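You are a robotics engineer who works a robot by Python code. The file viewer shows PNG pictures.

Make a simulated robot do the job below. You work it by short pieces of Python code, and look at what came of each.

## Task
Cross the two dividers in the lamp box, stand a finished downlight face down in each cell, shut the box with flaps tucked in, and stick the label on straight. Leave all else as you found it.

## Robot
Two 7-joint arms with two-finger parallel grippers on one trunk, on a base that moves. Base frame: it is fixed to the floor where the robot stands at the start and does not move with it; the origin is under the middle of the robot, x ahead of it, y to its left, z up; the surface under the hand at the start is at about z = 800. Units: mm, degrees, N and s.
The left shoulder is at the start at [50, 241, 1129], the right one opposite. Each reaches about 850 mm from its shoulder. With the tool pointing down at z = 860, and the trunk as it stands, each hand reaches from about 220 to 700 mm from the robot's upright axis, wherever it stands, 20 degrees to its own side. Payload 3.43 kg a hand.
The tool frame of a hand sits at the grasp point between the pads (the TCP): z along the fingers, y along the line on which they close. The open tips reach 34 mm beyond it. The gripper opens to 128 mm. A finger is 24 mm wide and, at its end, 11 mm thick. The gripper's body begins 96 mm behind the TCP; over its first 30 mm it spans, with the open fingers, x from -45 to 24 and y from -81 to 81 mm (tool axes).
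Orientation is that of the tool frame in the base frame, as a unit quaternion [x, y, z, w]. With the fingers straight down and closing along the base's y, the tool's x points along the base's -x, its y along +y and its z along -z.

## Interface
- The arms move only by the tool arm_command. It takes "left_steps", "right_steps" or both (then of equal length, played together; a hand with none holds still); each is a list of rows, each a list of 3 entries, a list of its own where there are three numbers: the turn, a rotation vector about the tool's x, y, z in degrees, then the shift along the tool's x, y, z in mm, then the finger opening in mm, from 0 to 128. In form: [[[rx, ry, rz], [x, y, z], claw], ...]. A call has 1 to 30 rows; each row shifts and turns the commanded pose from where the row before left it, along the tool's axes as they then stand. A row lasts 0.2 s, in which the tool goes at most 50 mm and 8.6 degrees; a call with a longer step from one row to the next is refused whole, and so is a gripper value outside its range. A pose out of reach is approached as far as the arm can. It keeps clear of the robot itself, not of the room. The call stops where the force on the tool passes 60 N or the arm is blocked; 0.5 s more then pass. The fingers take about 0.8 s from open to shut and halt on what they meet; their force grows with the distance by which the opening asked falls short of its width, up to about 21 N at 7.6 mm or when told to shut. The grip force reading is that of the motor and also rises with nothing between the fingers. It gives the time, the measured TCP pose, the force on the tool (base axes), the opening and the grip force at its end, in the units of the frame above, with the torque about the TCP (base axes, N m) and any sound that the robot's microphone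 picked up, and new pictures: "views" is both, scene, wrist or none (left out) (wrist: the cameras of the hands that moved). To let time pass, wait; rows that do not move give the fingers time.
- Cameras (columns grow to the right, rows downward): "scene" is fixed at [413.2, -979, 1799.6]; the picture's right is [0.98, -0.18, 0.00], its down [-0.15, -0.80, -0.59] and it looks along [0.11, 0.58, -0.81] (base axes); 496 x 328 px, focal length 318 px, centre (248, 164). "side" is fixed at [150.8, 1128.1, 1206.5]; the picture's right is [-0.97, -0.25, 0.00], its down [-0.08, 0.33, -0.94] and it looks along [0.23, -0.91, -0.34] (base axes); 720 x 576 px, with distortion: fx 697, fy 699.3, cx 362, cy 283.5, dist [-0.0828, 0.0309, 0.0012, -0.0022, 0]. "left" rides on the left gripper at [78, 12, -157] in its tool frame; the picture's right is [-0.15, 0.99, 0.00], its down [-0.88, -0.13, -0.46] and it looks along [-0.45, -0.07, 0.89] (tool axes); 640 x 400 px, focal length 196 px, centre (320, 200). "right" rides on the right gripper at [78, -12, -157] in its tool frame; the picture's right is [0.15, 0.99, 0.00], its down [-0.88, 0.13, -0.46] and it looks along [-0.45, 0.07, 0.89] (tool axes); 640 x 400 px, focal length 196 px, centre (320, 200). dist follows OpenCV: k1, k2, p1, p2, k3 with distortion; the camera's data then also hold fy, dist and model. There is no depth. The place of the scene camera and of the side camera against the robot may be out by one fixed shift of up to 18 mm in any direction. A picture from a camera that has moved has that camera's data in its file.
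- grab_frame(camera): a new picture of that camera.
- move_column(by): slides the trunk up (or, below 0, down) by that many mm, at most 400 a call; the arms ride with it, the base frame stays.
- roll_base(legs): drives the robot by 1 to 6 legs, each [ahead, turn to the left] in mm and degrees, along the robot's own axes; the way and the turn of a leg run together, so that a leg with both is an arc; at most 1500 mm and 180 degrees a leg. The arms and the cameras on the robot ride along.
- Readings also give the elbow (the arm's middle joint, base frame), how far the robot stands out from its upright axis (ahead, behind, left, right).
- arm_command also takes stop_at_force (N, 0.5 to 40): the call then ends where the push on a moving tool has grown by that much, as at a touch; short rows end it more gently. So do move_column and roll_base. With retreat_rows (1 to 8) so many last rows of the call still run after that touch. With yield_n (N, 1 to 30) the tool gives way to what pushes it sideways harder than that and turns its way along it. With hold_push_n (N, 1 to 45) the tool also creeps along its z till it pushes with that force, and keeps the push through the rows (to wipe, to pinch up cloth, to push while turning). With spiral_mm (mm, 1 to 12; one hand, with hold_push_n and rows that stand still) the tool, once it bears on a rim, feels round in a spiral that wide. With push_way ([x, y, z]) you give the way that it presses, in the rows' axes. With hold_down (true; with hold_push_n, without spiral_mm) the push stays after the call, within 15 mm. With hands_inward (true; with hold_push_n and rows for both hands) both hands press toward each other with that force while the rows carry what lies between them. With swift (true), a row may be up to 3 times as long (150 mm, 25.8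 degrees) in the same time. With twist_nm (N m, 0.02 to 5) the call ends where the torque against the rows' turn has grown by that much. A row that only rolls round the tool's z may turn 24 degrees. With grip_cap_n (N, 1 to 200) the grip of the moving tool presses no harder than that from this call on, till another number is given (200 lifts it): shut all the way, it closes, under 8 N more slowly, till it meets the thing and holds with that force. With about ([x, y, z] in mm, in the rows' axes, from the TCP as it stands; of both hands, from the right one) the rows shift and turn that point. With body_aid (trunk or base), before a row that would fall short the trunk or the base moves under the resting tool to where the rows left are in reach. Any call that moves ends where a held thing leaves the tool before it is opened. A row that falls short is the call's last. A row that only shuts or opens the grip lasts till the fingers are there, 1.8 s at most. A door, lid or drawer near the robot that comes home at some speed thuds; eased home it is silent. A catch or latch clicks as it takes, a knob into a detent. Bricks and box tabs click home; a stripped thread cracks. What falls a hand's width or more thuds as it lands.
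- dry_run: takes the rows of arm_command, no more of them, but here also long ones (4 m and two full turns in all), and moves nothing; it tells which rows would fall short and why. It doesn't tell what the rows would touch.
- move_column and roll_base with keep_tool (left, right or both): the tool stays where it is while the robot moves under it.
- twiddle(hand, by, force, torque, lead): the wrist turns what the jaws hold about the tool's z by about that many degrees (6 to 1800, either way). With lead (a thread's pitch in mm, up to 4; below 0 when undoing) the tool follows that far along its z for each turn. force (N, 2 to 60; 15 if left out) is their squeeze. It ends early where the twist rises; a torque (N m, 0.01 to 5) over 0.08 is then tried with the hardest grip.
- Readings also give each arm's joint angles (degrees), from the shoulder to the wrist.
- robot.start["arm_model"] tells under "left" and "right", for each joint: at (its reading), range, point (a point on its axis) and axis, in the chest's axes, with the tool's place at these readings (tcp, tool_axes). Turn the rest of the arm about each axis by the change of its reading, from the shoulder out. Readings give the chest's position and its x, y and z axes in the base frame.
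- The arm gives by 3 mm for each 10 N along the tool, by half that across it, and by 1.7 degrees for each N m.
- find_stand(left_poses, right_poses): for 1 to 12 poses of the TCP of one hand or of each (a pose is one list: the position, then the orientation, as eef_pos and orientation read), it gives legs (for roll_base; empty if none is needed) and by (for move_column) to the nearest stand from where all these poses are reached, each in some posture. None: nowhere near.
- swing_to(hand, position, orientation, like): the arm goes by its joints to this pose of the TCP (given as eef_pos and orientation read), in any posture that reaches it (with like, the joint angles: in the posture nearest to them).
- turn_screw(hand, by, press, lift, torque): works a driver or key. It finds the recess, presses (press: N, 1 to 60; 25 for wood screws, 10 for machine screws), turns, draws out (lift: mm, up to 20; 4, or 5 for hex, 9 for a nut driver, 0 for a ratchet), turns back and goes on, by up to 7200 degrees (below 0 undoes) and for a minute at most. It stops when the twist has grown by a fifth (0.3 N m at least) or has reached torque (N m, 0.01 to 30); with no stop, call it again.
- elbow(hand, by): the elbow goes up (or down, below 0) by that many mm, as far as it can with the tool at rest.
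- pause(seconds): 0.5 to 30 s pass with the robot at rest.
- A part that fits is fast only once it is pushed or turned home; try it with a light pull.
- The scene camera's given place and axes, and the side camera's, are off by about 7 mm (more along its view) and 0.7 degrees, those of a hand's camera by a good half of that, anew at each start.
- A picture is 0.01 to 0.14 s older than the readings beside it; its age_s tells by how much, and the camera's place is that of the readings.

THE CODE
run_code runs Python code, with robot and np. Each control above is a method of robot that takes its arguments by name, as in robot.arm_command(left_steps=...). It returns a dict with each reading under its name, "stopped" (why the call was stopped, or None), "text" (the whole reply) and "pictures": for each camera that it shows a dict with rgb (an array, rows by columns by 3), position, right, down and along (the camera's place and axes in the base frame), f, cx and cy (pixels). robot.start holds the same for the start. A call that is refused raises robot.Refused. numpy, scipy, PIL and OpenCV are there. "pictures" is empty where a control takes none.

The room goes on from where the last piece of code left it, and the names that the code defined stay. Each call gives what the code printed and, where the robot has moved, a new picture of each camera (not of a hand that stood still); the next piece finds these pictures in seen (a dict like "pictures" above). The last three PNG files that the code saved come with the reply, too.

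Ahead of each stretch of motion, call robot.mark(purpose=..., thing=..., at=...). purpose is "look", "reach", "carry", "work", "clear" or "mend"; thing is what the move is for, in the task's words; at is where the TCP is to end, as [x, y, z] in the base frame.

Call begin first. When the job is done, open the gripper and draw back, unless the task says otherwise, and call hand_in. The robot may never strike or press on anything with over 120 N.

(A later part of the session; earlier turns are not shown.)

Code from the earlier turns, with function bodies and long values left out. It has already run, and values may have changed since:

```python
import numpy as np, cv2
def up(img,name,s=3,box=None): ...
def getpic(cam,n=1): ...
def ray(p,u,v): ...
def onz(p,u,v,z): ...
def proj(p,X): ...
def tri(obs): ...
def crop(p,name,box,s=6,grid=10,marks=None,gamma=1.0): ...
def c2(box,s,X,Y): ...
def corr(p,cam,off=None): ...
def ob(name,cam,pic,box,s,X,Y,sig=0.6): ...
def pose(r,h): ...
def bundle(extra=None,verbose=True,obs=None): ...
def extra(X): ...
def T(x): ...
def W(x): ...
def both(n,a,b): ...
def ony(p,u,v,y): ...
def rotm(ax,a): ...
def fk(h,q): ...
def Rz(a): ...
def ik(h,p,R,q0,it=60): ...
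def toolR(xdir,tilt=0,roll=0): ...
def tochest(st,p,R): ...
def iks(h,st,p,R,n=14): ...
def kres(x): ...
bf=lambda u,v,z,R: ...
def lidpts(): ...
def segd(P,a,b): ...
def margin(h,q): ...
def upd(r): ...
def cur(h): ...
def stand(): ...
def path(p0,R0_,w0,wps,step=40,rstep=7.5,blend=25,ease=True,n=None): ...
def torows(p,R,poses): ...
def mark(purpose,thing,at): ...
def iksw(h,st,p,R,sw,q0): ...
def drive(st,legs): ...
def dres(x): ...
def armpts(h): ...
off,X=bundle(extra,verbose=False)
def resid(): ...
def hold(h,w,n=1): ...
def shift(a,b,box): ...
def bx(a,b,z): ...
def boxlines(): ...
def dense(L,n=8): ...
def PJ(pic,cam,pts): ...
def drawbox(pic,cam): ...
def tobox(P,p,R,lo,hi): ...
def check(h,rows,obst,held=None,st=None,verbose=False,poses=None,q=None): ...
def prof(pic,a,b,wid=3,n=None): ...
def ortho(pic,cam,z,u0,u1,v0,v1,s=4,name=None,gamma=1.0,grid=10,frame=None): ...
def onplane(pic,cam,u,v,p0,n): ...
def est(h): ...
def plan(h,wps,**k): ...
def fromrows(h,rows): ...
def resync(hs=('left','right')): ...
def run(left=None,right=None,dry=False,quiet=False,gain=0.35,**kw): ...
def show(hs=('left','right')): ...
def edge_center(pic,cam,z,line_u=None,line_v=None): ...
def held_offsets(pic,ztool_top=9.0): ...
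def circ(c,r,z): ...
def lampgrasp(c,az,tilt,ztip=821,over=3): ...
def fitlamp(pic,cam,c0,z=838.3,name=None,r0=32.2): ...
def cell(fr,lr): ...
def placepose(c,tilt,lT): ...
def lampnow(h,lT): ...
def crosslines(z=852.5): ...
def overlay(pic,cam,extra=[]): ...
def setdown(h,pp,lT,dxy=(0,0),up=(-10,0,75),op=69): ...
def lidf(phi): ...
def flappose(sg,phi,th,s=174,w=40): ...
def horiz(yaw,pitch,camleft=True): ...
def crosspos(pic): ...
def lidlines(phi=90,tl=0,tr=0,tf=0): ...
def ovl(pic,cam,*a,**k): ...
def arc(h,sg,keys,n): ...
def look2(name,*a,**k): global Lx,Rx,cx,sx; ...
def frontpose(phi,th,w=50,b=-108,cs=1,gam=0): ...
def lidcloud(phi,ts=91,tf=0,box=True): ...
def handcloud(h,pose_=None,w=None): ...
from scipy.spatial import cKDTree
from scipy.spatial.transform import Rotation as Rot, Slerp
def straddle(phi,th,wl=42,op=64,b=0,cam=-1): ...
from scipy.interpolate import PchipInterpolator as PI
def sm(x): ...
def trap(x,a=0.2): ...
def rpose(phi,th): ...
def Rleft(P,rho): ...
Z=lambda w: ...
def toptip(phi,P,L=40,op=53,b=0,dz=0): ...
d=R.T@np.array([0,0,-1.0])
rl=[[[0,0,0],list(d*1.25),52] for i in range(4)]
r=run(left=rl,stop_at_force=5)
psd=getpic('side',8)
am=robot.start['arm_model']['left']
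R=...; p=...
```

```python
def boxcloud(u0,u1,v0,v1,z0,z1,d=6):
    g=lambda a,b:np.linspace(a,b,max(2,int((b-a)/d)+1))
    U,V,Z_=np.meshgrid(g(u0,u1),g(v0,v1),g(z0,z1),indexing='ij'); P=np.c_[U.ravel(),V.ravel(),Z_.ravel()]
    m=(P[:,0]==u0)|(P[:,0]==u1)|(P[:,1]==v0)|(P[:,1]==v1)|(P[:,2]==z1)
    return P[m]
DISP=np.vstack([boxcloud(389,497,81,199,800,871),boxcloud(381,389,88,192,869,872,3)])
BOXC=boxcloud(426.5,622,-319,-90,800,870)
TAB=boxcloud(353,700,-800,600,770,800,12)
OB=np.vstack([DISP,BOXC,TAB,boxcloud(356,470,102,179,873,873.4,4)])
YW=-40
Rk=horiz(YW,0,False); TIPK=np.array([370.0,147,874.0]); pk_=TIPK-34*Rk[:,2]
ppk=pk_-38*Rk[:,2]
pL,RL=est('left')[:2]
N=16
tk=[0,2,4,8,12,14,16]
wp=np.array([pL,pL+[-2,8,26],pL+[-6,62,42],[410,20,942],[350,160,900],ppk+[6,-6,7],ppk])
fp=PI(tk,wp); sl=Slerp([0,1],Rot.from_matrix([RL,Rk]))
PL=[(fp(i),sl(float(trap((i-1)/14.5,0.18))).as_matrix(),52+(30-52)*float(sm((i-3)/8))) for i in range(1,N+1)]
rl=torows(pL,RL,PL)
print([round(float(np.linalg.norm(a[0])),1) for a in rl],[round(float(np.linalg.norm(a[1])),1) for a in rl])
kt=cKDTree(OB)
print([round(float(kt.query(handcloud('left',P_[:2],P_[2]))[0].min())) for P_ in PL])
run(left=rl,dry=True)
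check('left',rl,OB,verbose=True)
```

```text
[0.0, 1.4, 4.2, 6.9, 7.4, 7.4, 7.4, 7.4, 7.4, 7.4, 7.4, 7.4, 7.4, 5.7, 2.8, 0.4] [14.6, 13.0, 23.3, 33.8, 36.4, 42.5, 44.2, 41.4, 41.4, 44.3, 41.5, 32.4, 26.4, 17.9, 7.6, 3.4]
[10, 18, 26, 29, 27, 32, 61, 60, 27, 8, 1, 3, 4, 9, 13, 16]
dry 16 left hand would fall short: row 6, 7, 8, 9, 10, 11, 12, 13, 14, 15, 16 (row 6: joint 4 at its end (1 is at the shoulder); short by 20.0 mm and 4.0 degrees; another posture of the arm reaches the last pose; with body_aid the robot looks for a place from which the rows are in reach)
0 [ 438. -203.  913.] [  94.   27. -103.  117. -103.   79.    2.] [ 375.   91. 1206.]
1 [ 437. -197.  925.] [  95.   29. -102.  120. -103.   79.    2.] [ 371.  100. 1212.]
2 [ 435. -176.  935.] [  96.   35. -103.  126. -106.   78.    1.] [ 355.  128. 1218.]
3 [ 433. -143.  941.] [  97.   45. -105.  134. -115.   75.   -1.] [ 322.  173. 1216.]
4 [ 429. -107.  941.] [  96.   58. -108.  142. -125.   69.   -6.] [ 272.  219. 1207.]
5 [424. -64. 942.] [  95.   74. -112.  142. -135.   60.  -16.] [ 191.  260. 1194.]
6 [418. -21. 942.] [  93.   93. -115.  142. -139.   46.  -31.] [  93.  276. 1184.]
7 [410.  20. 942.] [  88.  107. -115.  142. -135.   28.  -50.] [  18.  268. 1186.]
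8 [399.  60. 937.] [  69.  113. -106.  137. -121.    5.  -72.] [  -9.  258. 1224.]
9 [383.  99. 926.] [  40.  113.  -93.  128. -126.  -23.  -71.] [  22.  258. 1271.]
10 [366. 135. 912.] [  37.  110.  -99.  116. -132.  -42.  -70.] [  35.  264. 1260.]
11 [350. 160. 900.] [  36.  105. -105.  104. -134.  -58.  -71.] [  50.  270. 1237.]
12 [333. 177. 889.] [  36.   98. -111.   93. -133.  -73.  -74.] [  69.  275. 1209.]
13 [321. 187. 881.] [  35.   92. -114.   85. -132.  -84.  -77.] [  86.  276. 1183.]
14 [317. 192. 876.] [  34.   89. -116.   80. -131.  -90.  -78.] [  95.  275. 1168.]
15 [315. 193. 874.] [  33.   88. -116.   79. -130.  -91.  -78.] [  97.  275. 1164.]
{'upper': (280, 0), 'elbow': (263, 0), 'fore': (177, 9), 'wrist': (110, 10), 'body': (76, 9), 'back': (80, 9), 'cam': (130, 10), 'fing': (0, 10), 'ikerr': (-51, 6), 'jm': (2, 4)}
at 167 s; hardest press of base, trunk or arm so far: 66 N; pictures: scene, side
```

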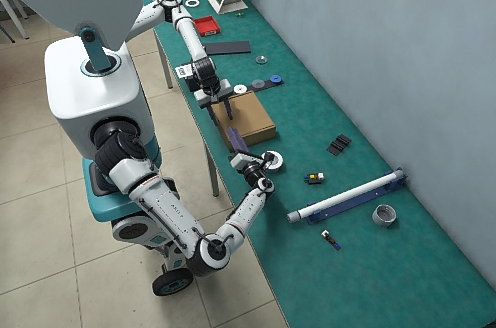

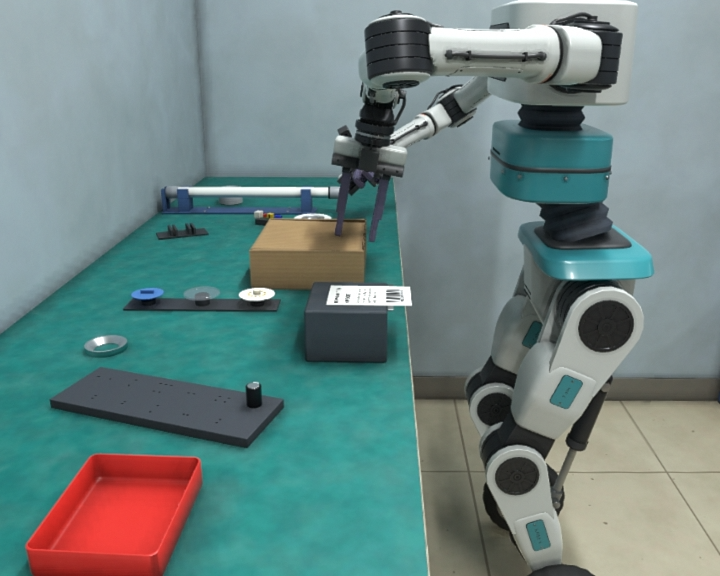

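```python
from scipy.optimize import minimize
from math import comb
SH=np.array([92.,-33,1192.5])
hc0=lambda w:(lambda c:c[::3])(handcloud('left',(np.zeros(3),np.eye(3)),w))
HC={w:hc0(w) for w in (52,44,36,30)}
def bez(P,t): 
    n=len(P)-1; return sum(comb(n,k)*((1-t)**(n-k))*(t**k)*P[k] for k in range(n+1))
N=19
ts=[float(trap(i/N,0.2)) for i in range(1,N+1)]
Rs_=[sl(float(trap((i-1.5)/15.5,0.2))).as_matrix() for i in range(1,N+1)]
ws=[52 if i<5 else 44 if i<7 else 36 if i<9 else 30 for i in range(1,N+1)]
def mk(x): 
    P=[pL,pL+[0,5,45]+x[9:12],x[0:3],x[3:6],x[6:9],ppk]; return [bez(P,t) for t in ts]
def cost(x):
    ps=mk(x); c=0
    A=np.array([pL]+ps); d=np.diff(A,axis=0); c+=0.02*np.linalg.norm(d,axis=1).sum()+0.004*(np.diff(d,axis=0)**2).sum()
    c+=(np.maximum(0,np.linalg.norm(d,axis=1)-45)**2).sum()
    for i,(p,R,w) in enumerate(zip(ps,Rs_,ws)):
        c+=0.2*max(0,262-np.linalg.norm(p-236*R[:,2]-SH))**2
        need=min(22,6+6*i) if i<N-4 else 16
        c+=0.5*max(0,need-kt.query(HC[w]@R.T+p,distance_upper_bound=40)[0].min())**2
    return c+0.002*(x[9:12]**2).sum()
x0=np.array([540,-100,960,480,120,950,300,200,930,0,0,0.])
o=minimize(cost,x0,method='Powell',options=dict(maxfev=1200,xtol=1,ftol=1e-2)); print(o.fun,o.x)
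ps_=mk(o.x); PL=[(p,R,w) for p,R,w in zip(ps_,Rs_,ws)]
rl=torows(pL,RL,PL)
print([round(float(np.linalg.norm(a[0])),1) for a in rl],[round(float(np.linalg.norm(a[1])),1) for a in rl])
print([round(float(kt.query(handcloud('left',P_[:2],P_[2]))[0].min())) for P_ in PL])
run(left=rl,dry=True)
check('left',rl,OB,verbose=True)
```

```text
27.5770614318987 [637.7   11.12 975.1  459.62 125.55 976.59 229.82 108.32 958.35 -35.14
  -4.93  37.86]
[0.0, 0.3, 2.3, 4.6, 6.7, 7.1, 7.1, 7.1, 7.1, 7.1, 7.1, 7.1, 7.1, 7.1, 5.7, 3.4, 1.1, 0.0, 0.0] [3.8, 10.2, 17.0, 28.9, 37.7, 40.4, 39.9, 38.4, 37.6, 38.2, 39.8, 41.0, 40.4, 37.1, 31.6, 25.7, 21.4, 16.2, 6.2]
[3, 11, 18, 27, 36, 42, 51, 71, 83, 61, 48, 42, 34, 25, 22, 24, 18, 15, 16]
dry 19 every row is in reach
0 [ 438. -205.  902.] [  92.   26. -104.  117. -104.   78.    2.] [ 377.   88. 1200.]
1 [ 436. -202.  912.] [  93.   27. -103.  118. -103.   79.    2.] [ 375.   92. 1205.]
2 [ 439. -193.  926.] [  95.   30. -102.  121. -104.   78.    1.] [ 368.  106. 1213.]
3 [ 450. -171.  941.] [  97.   36. -102.  125. -107.   77.   -2.] [ 351.  135. 1220.]
4 [ 466. -139.  953.] [  98.   45. -103.  129. -112.   73.   -7.] [ 320.  175. 1220.]
5 [ 480. -102.  961.] [  98.   57. -105.  133. -118.   67.  -15.] [ 275.  215. 1214.]
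6 [487. -64. 966.] [  97.   69. -106.  135. -124.   58.  -24.] [ 219.  249. 1204.]
7 [486. -25. 969.] [  96.   81. -108.  136. -127.   47.  -34.] [ 155.  270. 1193.]
8 [475.  11. 969.] [  94.   94. -110.  137. -127.   34.  -47.] [  89.  276. 1186.]
9 [454.  43. 967.] [  88.  105. -110.  135. -117.   19.  -68.] [  29.  270. 1188.]
10 [426.  71. 963.] [  91.  115. -118.  132.  -67.   12. -129.] [ -24.  254. 1181.]
11 [393.  94. 957.] [ 112.  132. -132.  127.  -53.   30. -157.] [ -87.  206. 1108.]
12 [359. 114. 948.] [ 121.  145. -133.  120.  -48.   48. -170.] [-114.  154. 1055.]
13 [328. 132. 936.] [ 128.  145. -131.  112.  -48.   64. -170.] [ -94.  155. 1030.]
14 [307. 148. 921.] [ 135.  145. -129.  104.  -49.   76. -170.] [ -75.  155. 1011.]
15 [299. 165. 903.] [ 142.  145. -127.   96.  -51.   85. -170.] [-52. 156. 993.]
16 [304. 180. 888.] [ 148.  145. -126.   89.  -54.   90. -170.] [-31. 156. 980.]
17 [311. 190. 878.] [ 152.  145. -125.   85.  -57.   92. -170.] [-17. 156. 972.]
18 [315. 193. 874.] [ 153.  145. -125.   84.  -58.   93. -170.] [-11. 156. 969.]
{'upper': (275, 0), 'elbow': (257, 0), 'fore': (181, 11), 'wrist': (122, 11), 'body': (69, 10), 'back': (95, 11), 'cam': (136, 11), 'fing': (3, 0), 'ikerr': (-88, 18), 'jm': (2, 12)}
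at 167 s; hardest press of base, trunk or arm so far: 66 N; pictures: scene, side
```

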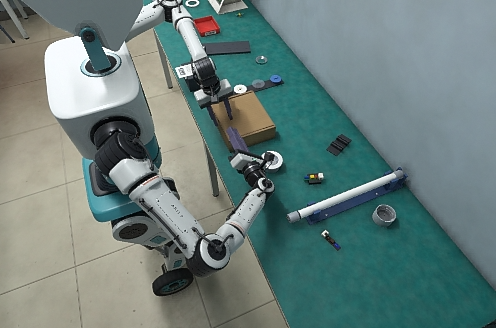

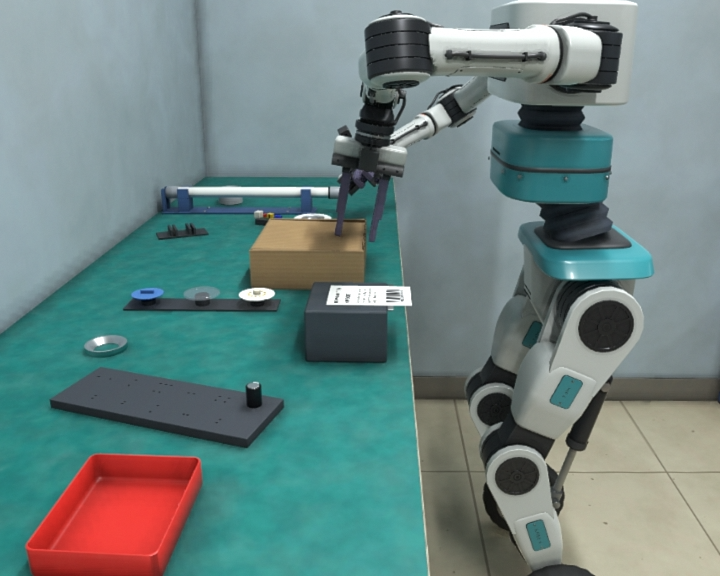

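```python
def probe(rows_,h='left'):
    for sg in (1,-1):
        ex=[[[0,0,sg*24],[0,0,0],30] for i in range(30-len(rows_))]
        rr_=[[list(map(float,a)),list(map(float,b)),float(c)] for a,b,c in rows_]+ex
        d=robot.dry_run(**{h+'_steps':rr_}); print(sg,len(rows_),d['text'][:330])
probe(rl)
```

```text
1 19 left hand would fall short: row 24, 25, 26, 27, 28, 29, 30 (row 24: joint 7 at its end (1 is at the shoulder); short by 1.0 mm and 24.0 degrees; another posture of the arm reaches the last pose; with body_aid the robot looks for a place from which the rows are in reach)
-1 19 left hand would fall short: row 30 (row 30: joint 3, 7 at its end (1 is at the shoulder); short by 1.0 mm and 12.0 degrees; another posture of the arm reaches the last pose; with body_aid the robot looks for a place from which the rows are in reach)
at 167 s; hardest press of base, trunk or arm so far: 66 N; pictures: scene, side
```

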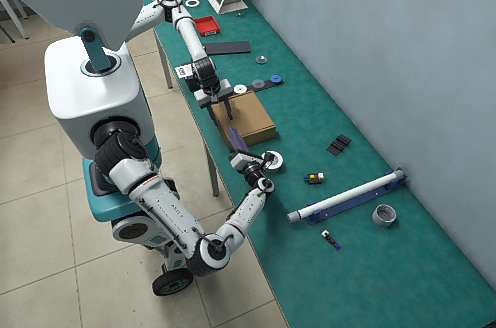

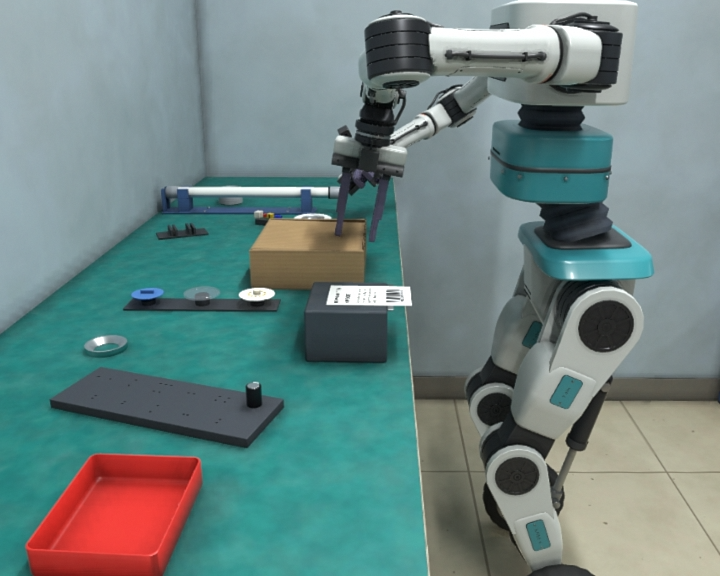

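```python
pRr,RRr=est('right')[:2]
zr=np.array([0.10,0.10,-1]); zr/=np.linalg.norm(zr); xr=np.array([0,1.,0]); xr-=zr*(xr@zr); xr/=np.linalg.norm(xr)
Rw=np.c_[xr,np.cross(zr,xr),zr]; pw=np.array([552.,-272,945])
slr=Slerp([0,1],Rot.from_matrix([RRr,Rw]))
PR=[]
for i in range(1,N+1):
    a=float(trap((i-1)/18,0.2))
    PR.append((bez([pRr,(pRr+pw)/2+[0,-10,20],pw],a),slr(a).as_matrix(),11 if i<8 else 0))
rr=torows(pRr,RRr,PR)
print([round(float(np.linalg.norm(a[0])),1) for a in rr],[round(float(np.linalg.norm(a[1])),1) for a in rr])
OB2=np.vstack([OB,boxcloud(500,592,-485,-393,800,842),boxcloud(470,900,-700,-640,800,868)]); kt2=cKDTree(OB2)
print([round(float(kt2.query(handcloud('right',P_[:2],11))[0].min())) for P_ in PR])
print([round(float(cKDTree(handcloud('left',A[:2],A[2])).query(handcloud('right',B[:2],11))[0].min())) for A,B in zip(PL,PR)])
check('right',rr,OB2,verbose=True)
run(left=rl,right=rr,dry=True)
Rp=Rot.from_rotvec([0,np.radians(12),0]).as_matrix()@Rk
ex=[(pk_,Rk,30),(pk_+[-15,0,30],Rk,0),(pk_+[-5,-80,45],Rk,0),(pk_+[40,-200,50],Rk,0),(np.array([485,-197,915])-34*Rp[:,2],Rp,0),(np.array([485,-197,888])-34*Rp[:,2],Rp,0),(np.array([485,-197,892])-94*Rp[:,2],Rp,20)]
run(left=torows(pL,RL,PL+ex),dry=True)
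```

```text
[0.0, 0.9, 2.8, 4.6, 6.3, 6.7, 6.7, 6.7, 6.7, 6.7, 6.7, 6.7, 6.7, 6.7, 6.7, 6.3, 4.6, 2.8, 0.9] [0.0, 1.4, 4.2, 7.0, 9.6, 10.1, 10.2, 10.2, 10.3, 10.5, 10.6, 10.7, 10.9, 11.1, 11.3, 10.9, 8.1, 4.9, 1.6]
[42, 41, 43, 55, 54, 53, 52, 51, 50, 49, 48, 47, 46, 45, 45, 42, 40, 38, 38]
[73, 84, 101, 126, 155, 187, 224, 256, 281, 304, 326, 349, 374, 401, 426, 431, 431, 430, 430]
0 [ 433. -366.  949.] [ 36.  59. -66. 100. -15.  52. -70.] [ 207. -772. 1055.]
1 [ 434. -365.  950.] [ 37.  59. -67. 100. -16.  51. -69.] [ 208. -772. 1056.]
2 [ 438. -363.  951.] [ 39.  59. -68. 100. -18.  51. -67.] [ 214. -771. 1061.]
3 [ 443. -359.  952.] [ 44.  59. -70. 100. -23.  50. -63.] [ 224. -770. 1069.]
4 [ 451. -354.  954.] [ 50.  58. -72. 101. -29.  49. -58.] [ 238. -768. 1080.]
5 [ 459. -348.  955.] [ 56.  57. -75. 101. -36.  49. -52.] [ 254. -763. 1092.]
6 [ 468. -342.  956.] [ 62.  55. -78. 101. -43.  50. -47.] [ 271. -757. 1104.]
7 [ 476. -336.  957.] [ 67.  52. -81. 100. -49.  51. -41.] [ 287. -748. 1116.]
8 [ 484. -330.  957.] [ 72.  49. -84. 100. -55.  53. -37.] [ 304. -737. 1129.]
9 [ 492. -324.  957.] [ 77.  46. -86.  99. -61.  55. -33.] [ 320. -724. 1142.]
10 [ 501. -317.  957.] [ 81.  42. -89.  97. -65.  57. -29.] [ 336. -708. 1155.]
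11 [ 509. -310.  956.] [ 85.  38. -91.  96. -70.  60. -27.] [ 351. -690. 1168.]
12 [ 517. -303.  955.] [ 88.  34. -93.  94. -73.  62. -25.] [ 365. -670. 1181.]
13 [ 526. -296.  953.] [ 91.  29. -95.  92. -77.  65. -23.] [ 376. -648. 1193.]
14 [ 534. -289.  951.] [ 93.  24. -97.  89. -80.  68. -22.] [ 386. -623. 1204.]
15 [ 542. -282.  949.] [ 95.  19. -99.  86. -82.  70. -21.] [ 394. -599. 1214.]
16 [ 547. -276.  947.] [  96.   16. -100.   84.  -84.   72.  -21.] [ 398. -579. 1219.]
17 [ 551. -273.  945.] [  96.   14. -101.   82.  -85.   73.  -21.] [ 400. -568. 1222.]
18 [ 552. -272.  945.] [  97.   13. -102.   82.  -85.   74.  -21.] [ 400. -564. 1223.]
{'upper': (242, 0), 'elbow': (224, 0), 'fore': (50, 0), 'wrist': (48, 0), 'body': (43, 1), 'back': (96, 3), 'cam': (98, 0), 'fing': (39, 18), 'ikerr': (0, 18), 'jm': (36, 18)}
dry 19 every row is in reach
dry 26 every row is in reach
at 167 s; hardest press of base, trunk or arm so far: 66 N; pictures: scene, side
```

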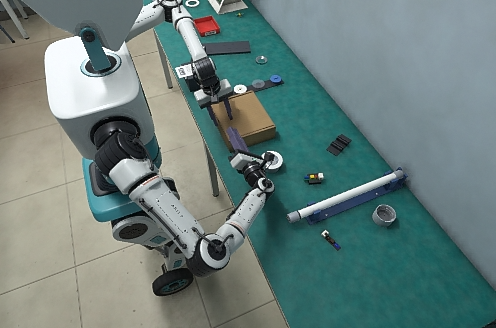

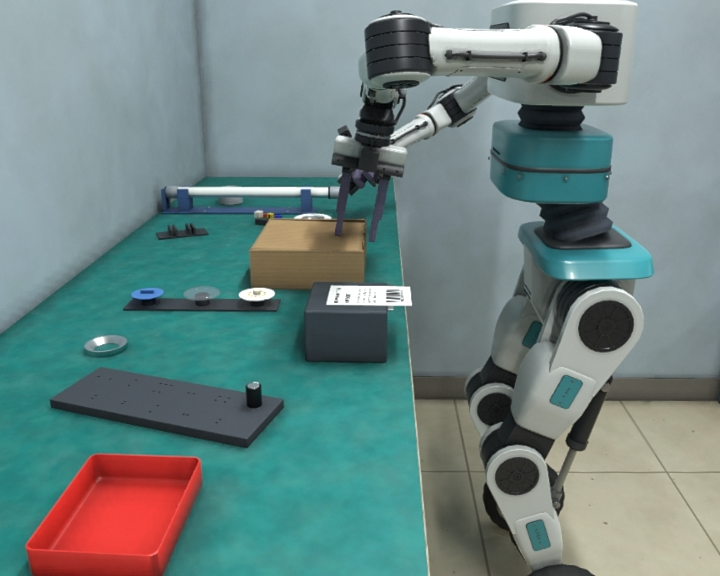

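```python
mark('reach','label',pk_)
r=run(left=rl,right=rr)
pl=getpic('left',3); pr=getpic('right',3)
crop(pl,'a.png',(220,40,440,260),6,20,gamma=0.8)
```

```text
left off plan [ 3.8  -0.66 -1.1 ] [ 0.05  0.19 -0.22]
right off plan [ 0.43 -0.82 -1.1 ] [-0.13 -0.12 -0.26]
t 172.1 stopped: None stand [  42.9 -275.5    0.4 1195. ]
left p [318.65 192.62 872.9 ] z [0.764, -0.645, 0.001] x [-0.645, -0.764, 0.004] w 29.7 gf 0.1 F [0.36 0.23 0.3 ] M [0.0, 0.0, 0.01] q [26.6, 87.5, -109.2, 78.0, -130.4, -90.7, -77.6] el [  98.29  276.84 1160.1 ]
right p [ 552.44 -272.82  943.9 ] z [0.101, 0.097, -0.99] x [-0.014, 0.995, 0.096] w 0.3 gf 0.7 F [-0.8   0.08  0.8 ] M [-0.03, 0.03, 0.06] q [95.6, 13.0, -100.6, 82.0, -86.7, 74.3, -21.4] el [ 396.82 -567.51 1218.6 ]
at 172 s; hardest press of base, trunk or arm so far: 66 N; pictures: scene, right, left, side, a.png
```

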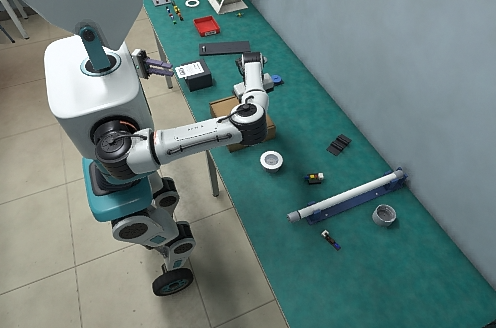

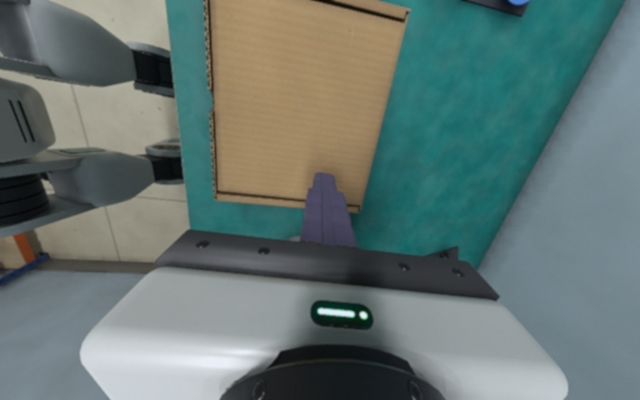

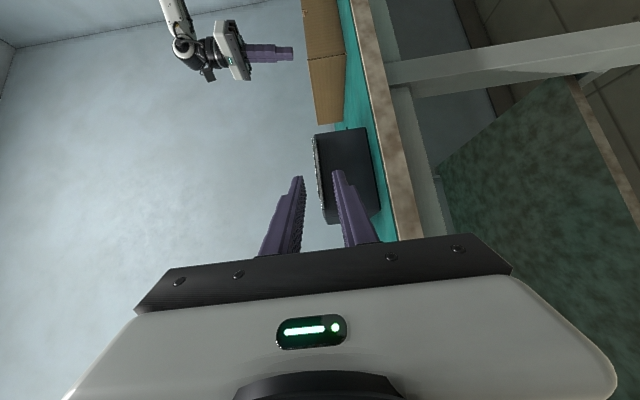

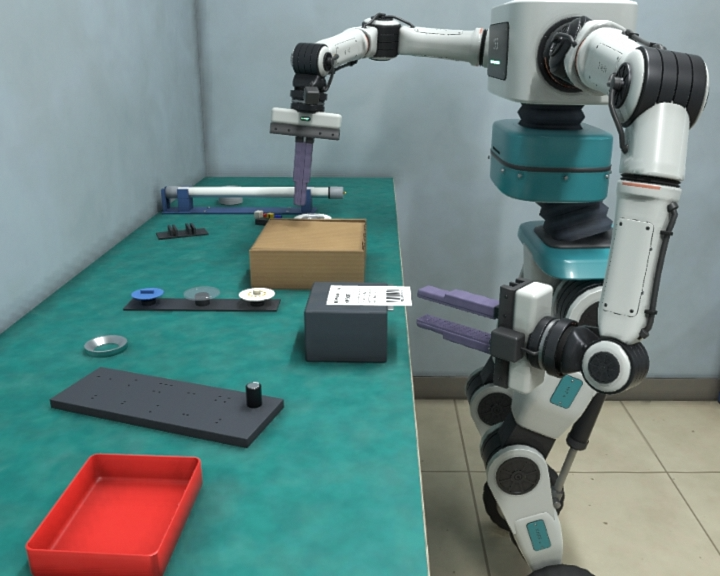

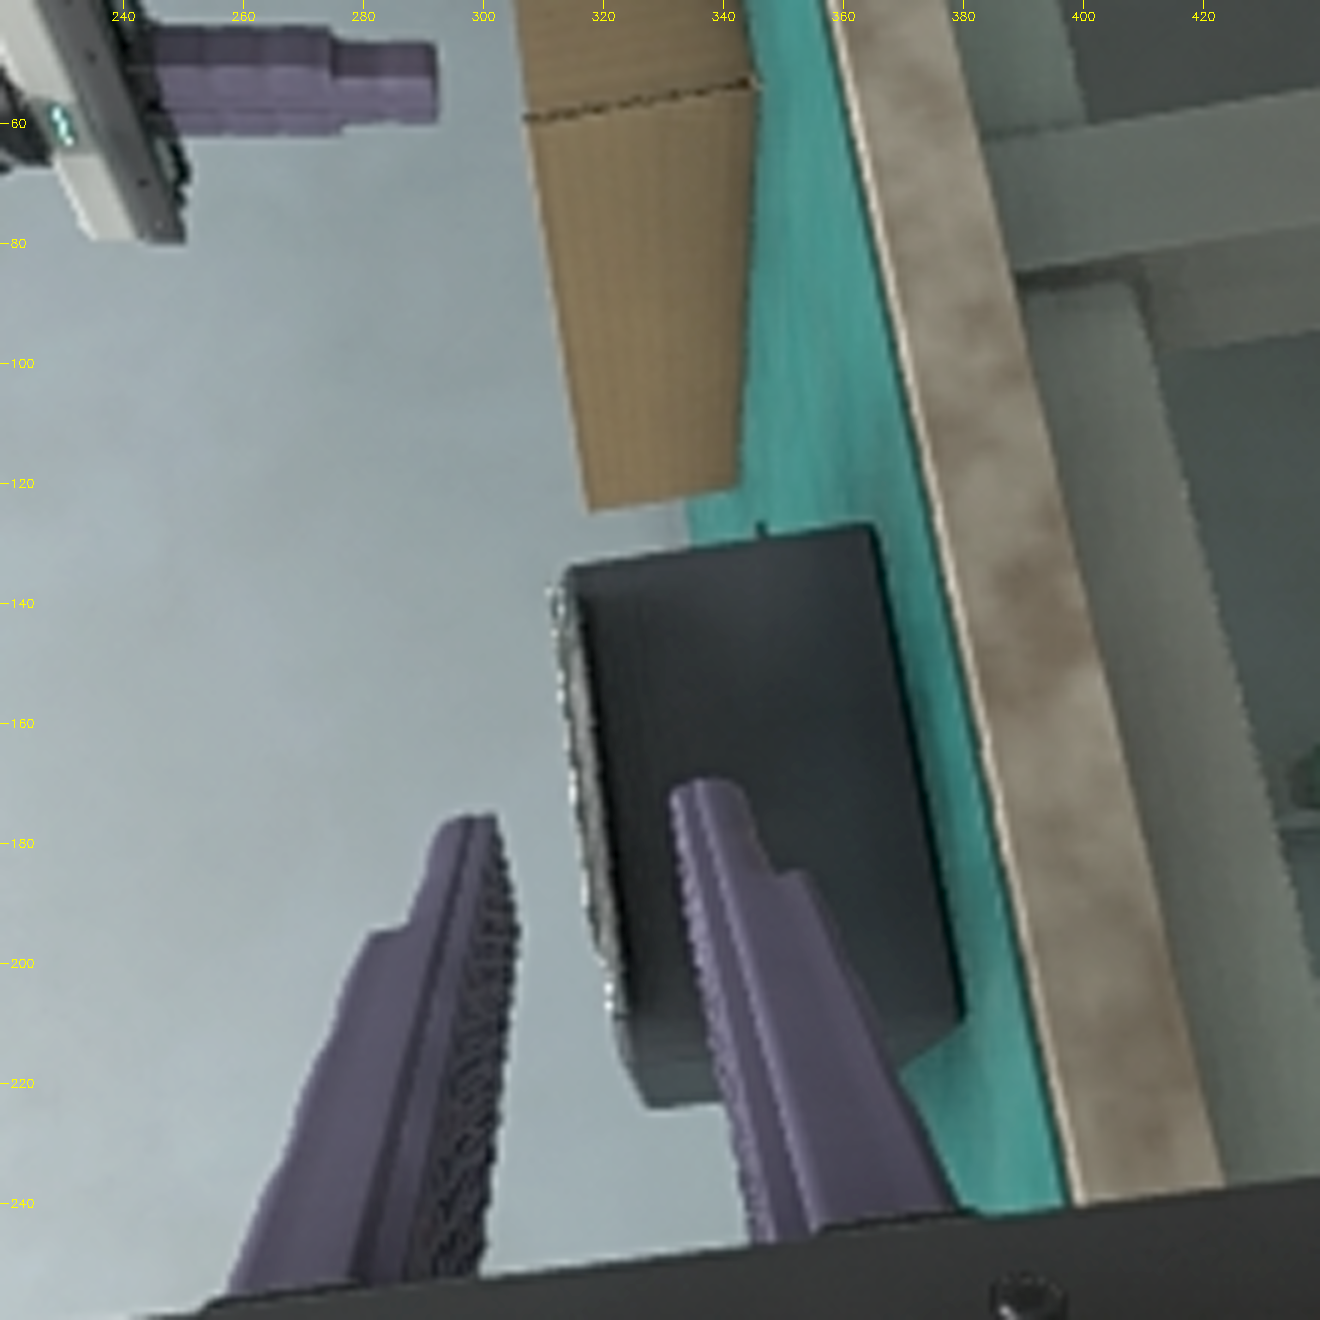

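```python
LC=np.array([T(X[k]) for k in ('lFR','lFL','lBL','lBR')])
q=PJ(pl,'left',LC); print(q)
bar=np.array([[381,88,872],[381,192,872],[389,81,871],[389,199,871],[389,81,800],[389,199,800]])
print(PJ(pl,'left',bar))
crop(pl,'a.png',(295,125,345,230),13,5,gamma=0.7,marks=[tuple(a) for a in q[:2]])
ortho(pr,'right',869.3,410,640,-335,-75,5,'b.png',0.8)
psd=getpic('side',6)
p,R=cur('left'); tips=[p+34*R[:,2]+sx*12*R[:,0]+sy*15*R[:,1] for sx in(-1,1) for sy in (-1,1)]
crop(psd,'c.png',(370,270,460,340),14,10,marks=[tuple(a) for a in PJ(psd,'side',np.vstack([tips,LC[:2]]))])
```

```text
[[312.97 134.6 ]
 [320.55 195.24]
 [325.96 211.58]
 [320.58 169.1 ]]
[[315.14 134.53]
 [324.27 210.26]
 [315.94 133.11]
 [326.13 216.74]
 [367.16 125.41]
 [383.38 209.55]]
at 172 s; hardest press of base, trunk or arm so far: 66 N; pictures: a.png, b.png, c.png
```

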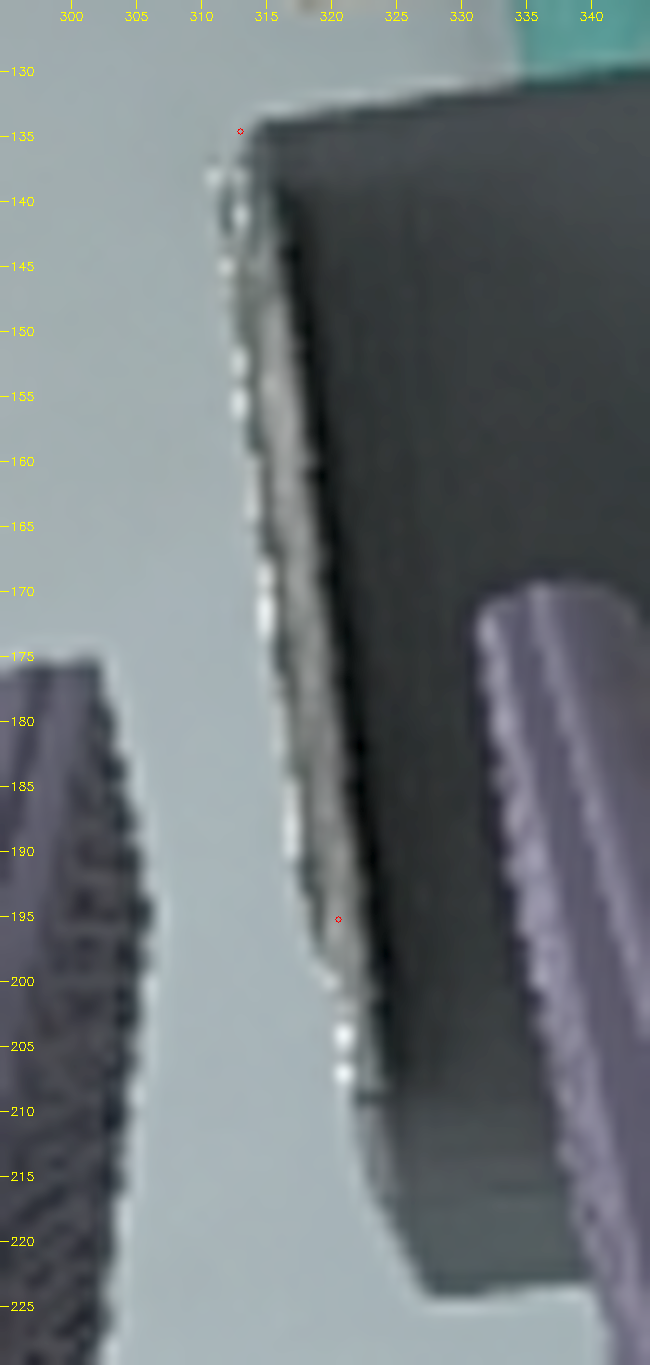

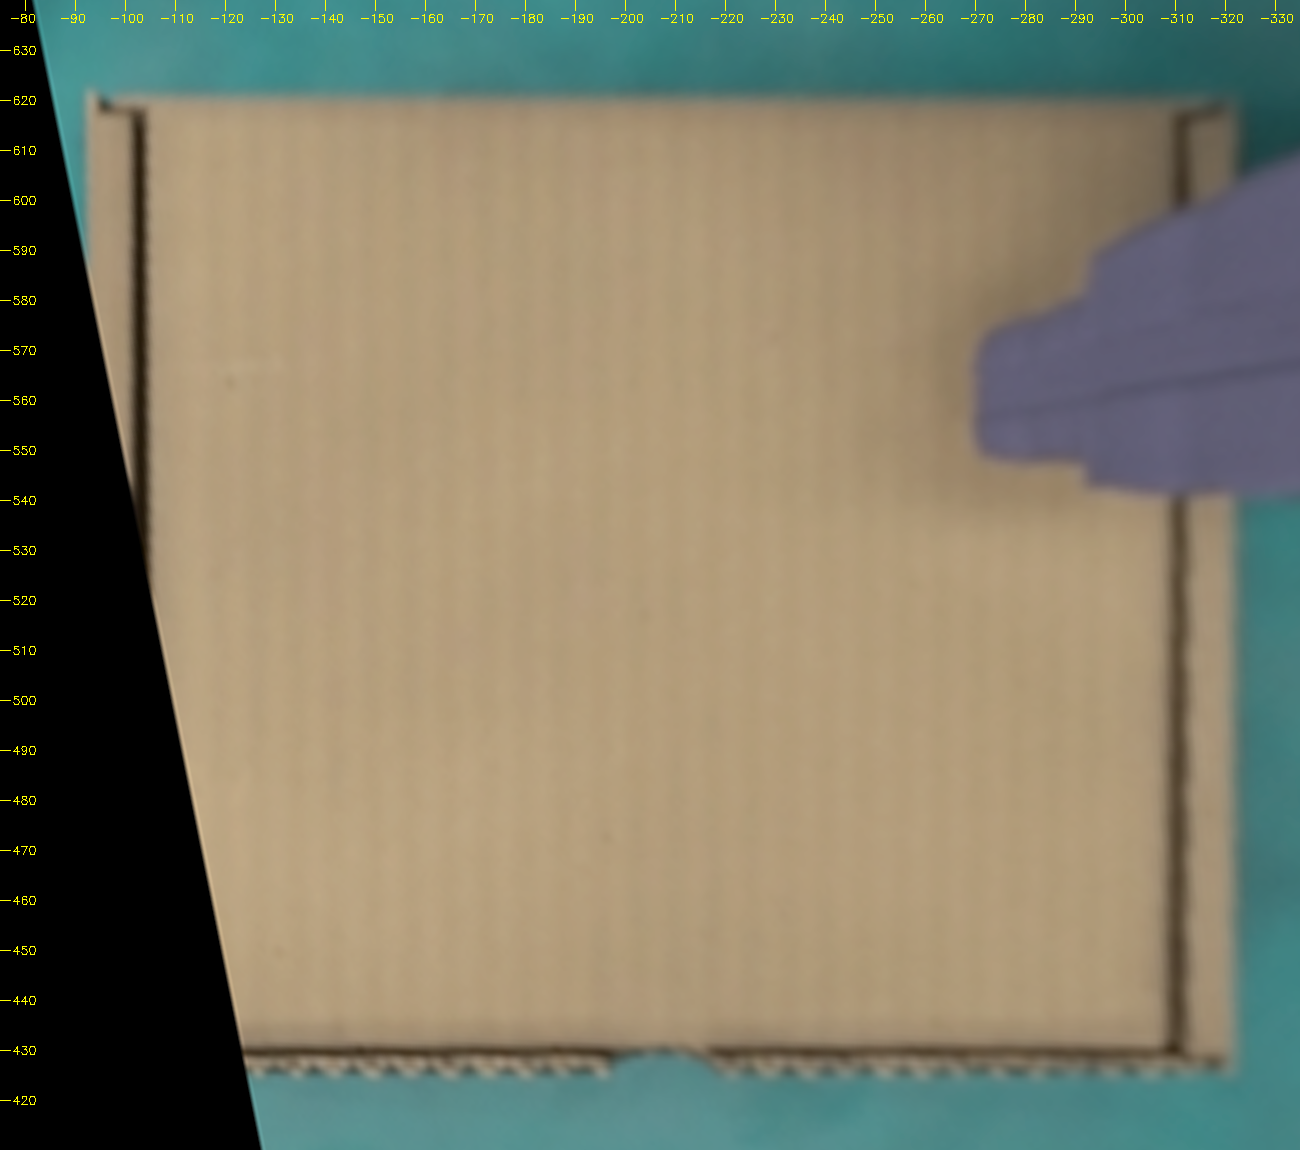

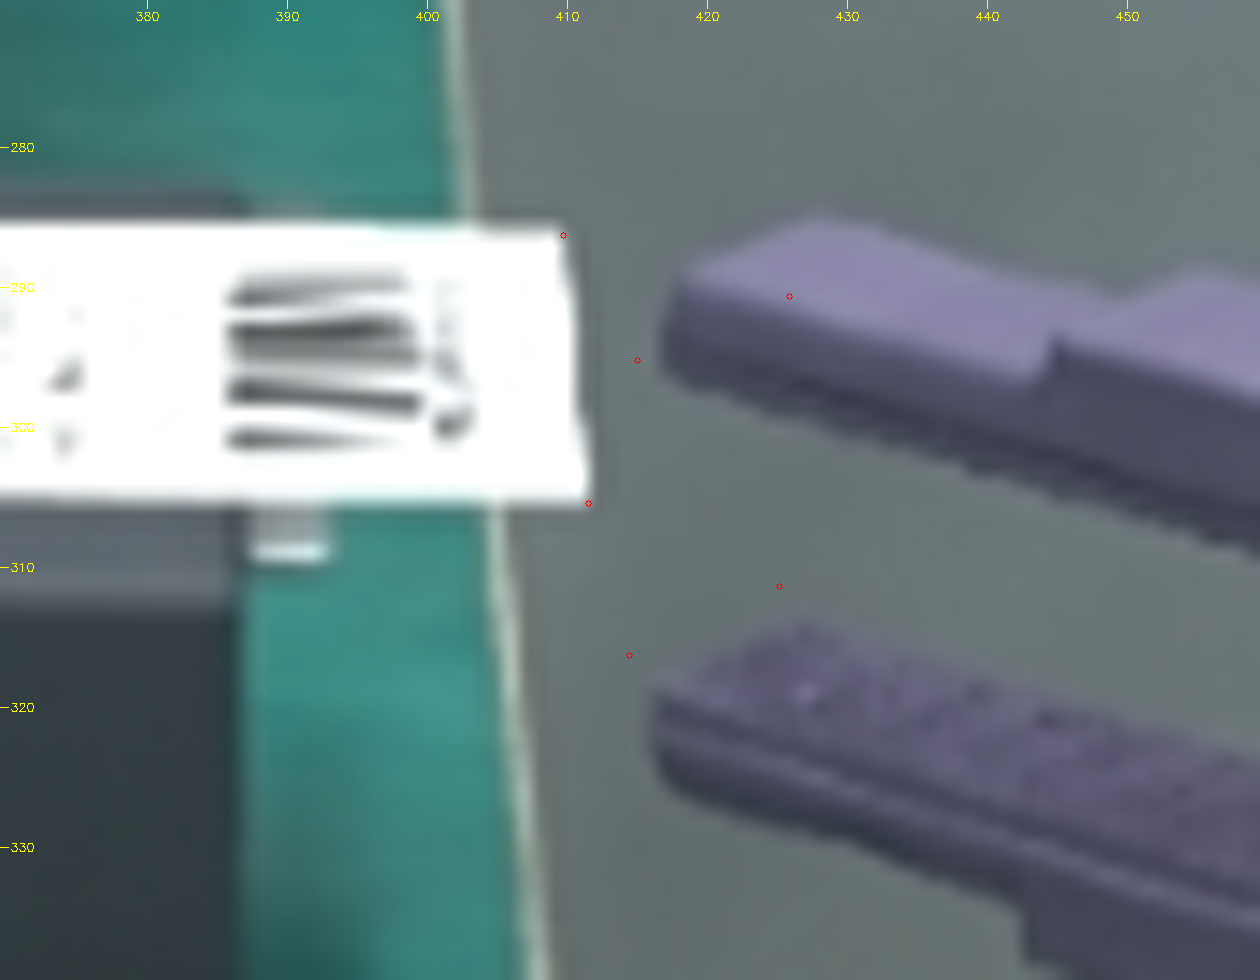

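```python
pe,Re=est('left')[:2]
tg=pe+np.array([28.0,-24.0,3.5])
rl=plan('left',[(tg,Re,30)],step=16)
rl=[[a,b,w] for (a,b,c),w in zip(rl,[24,18,18,18,18,18])]
print([np.round(a[1],1) for a in rl])
mark('reach','label',tg)
r=run(left=rl,grip_cap_n=200)
pl=getpic('left',3); psd=getpic('side',6)
crop(pl,'a.png',(285,115,355,230),11,5,gamma=0.7)
crop(psd,'c.png',(370,270,460,340),14,10)
```

```text
[array([ 0.1, -0.7,  7.4]), array([ 0.1, -1.4, 14.8]), array([ 0.1, -1. , 10.3]), array([ 0. , -0.4,  4.4])]
left off plan [ 0.69  1.87 -1.02] [ 0.04  0.13 -0.14]
t 173.3 stopped: None stand [  42.9 -275.4    0.4 1195. ]
left p [344.86 170.92 876.1 ] z [0.764, -0.645, 0.001] x [-0.645, -0.764, 0.004] w 17.7 gf 0.0 F [0.28 0.35 0.5 ] M [0.0, 0.0, 0.01] q [29.1, 88.1, -106.2, 83.0, -131.3, -83.7, -77.5] el [  98.47  278.55 1164.2 ]
at 173 s; hardest press of base, trunk or arm so far: 66 N; pictures: scene, left, side, a.png, c.png
```

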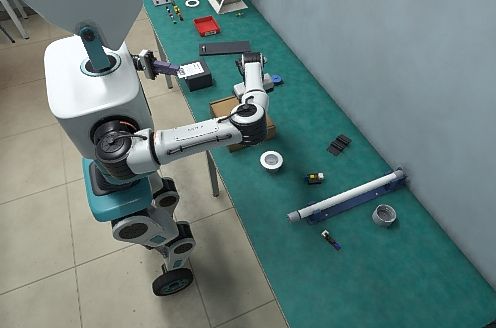

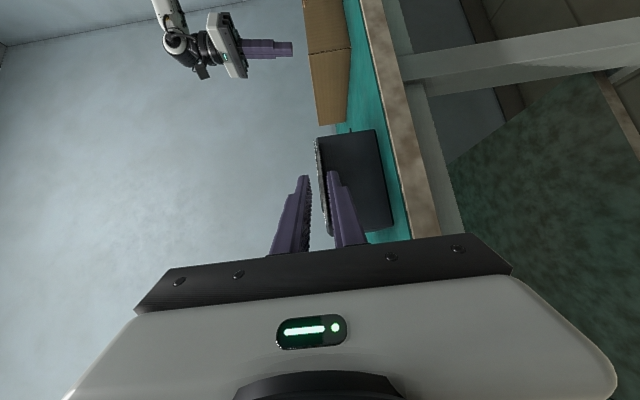

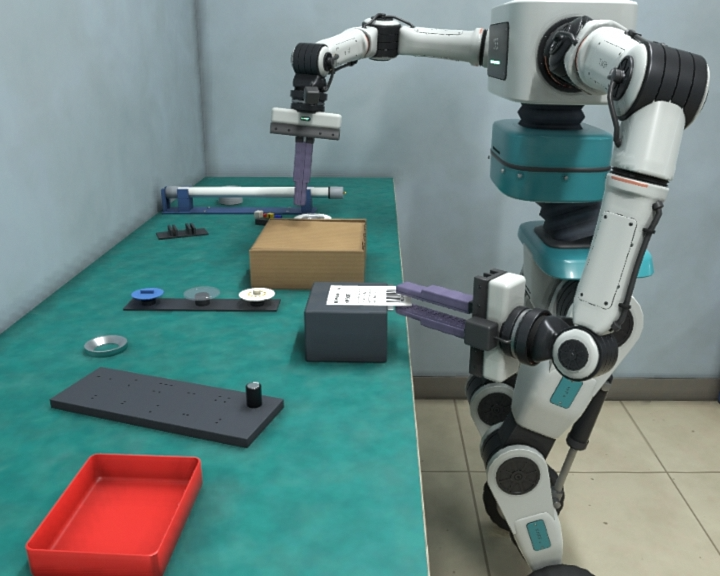

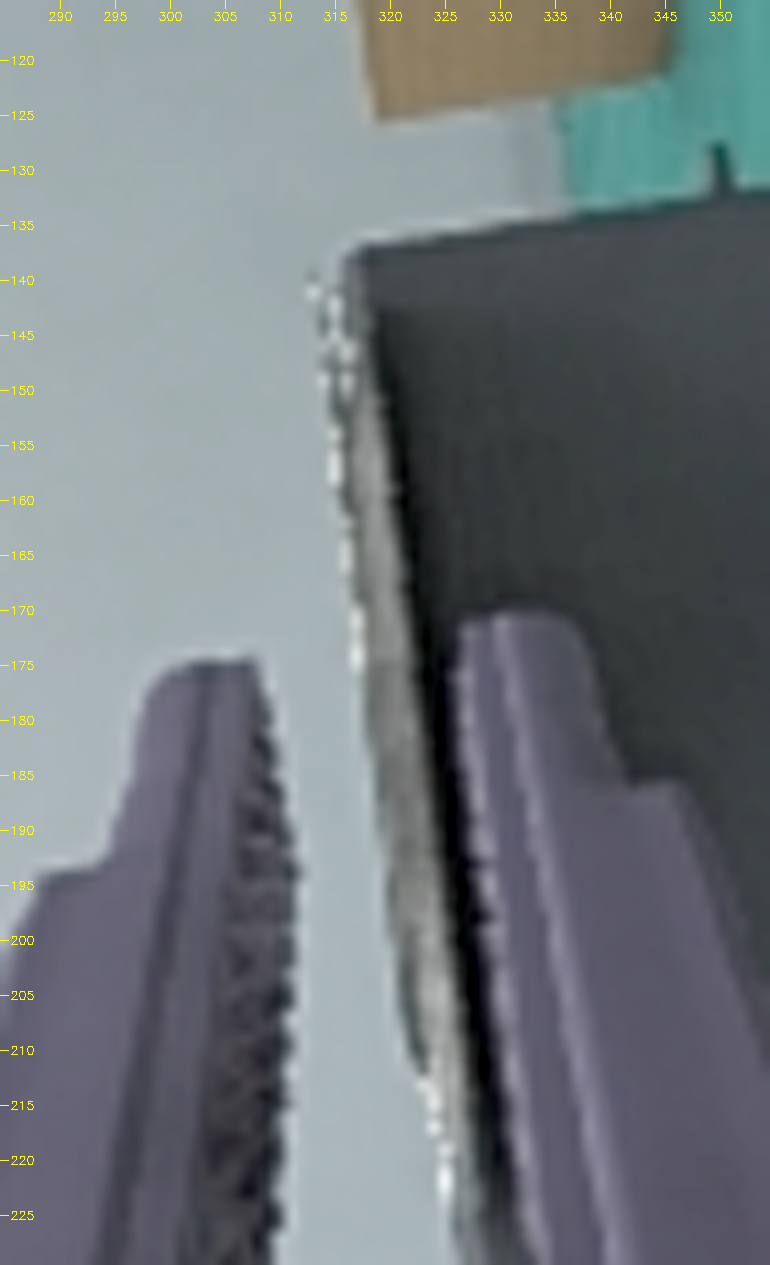

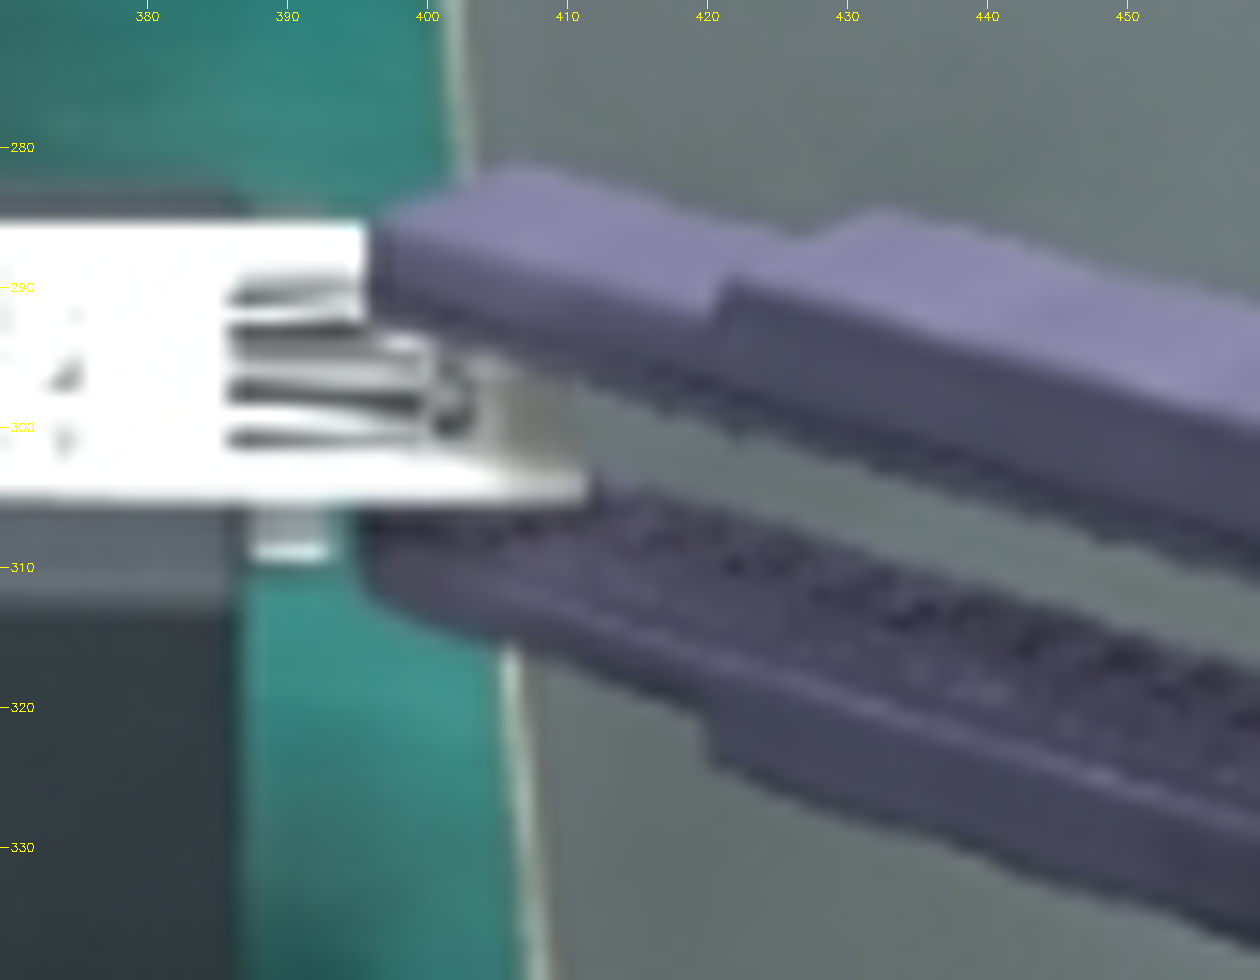

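```python
mark('reach','label',cur('left')[0])
r=run(left=hold('left',0,1))
PG,RG=cur('left')
pe,Re=est('left')[:2]
Rt=Rot.from_rotvec([0,np.radians(5),0]).as_matrix()@Re
tip=pe+34*Re[:,2]
tg=tip+[-10,0,18]-34*Rt[:,2]
rl=plan('left',[(tg,Rt,0)],step=6)
print([np.round(a[1],1) for a in rl])
mark('carry','label',tg)
r=run(left=rl,stop_at_force=8)
pl=getpic('left',3); psd=getpic('side',6)
crop(pl,'a.png',(285,115,355,230),11,5,gamma=0.7)
crop(psd,'c.png',(300,255,470,345),9,10)
```

```text
left off plan [ 0.74  1.15 -0.66] [ 0.02  0.08 -0.09]
t 173.9 stopped: None stand [  42.9 -275.4    0.4 1195. ]
left p [345.15 170.86 876.1 ] z [0.764, -0.645, 0.001] x [-0.645, -0.764, 0.004] w 0.0 gf 19.7 F [ 0.72 -0.88 -0.7 ] M [0.05, -0.01, -0.01] q [29.1, 88.0, -106.2, 83.0, -131.3, -83.7, -77.5] el [  98.47  278.55 1164.2 ]
[array([ 0.7, -2.2, -0.8]), array([ 1.5, -4.5, -1.7]), array([ 1.5, -4.4, -1.8]), array([ 1.6, -4.4, -1.8]), array([ 1.1, -3. , -1.3]), array([ 0.5, -1.3, -0.6])]
left off plan [ 1.8  -0.47 -0.49] [-0.44  0.38  0.55]
t 175.5 stopped: None stand [  42.9 -275.4    0.4 1195. ]
left p [336.57 169.64 896.3 ] z [0.757, -0.65, -0.073] x [-0.648, -0.76, 0.05] w 0.0 gf 20.1 F [-0.2   0.46 -0.5 ] M [-0.04, 0.01, 0.03] q [29.7, 95.3, -104.5, 90.0, -134.9, -78.1, -72.9] el [  77.98  274.62 1201.3 ]
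at 176 s; hardest press of base, trunk or arm so far: 66 N; pictures: scene, left, side, a.png, c.png
```

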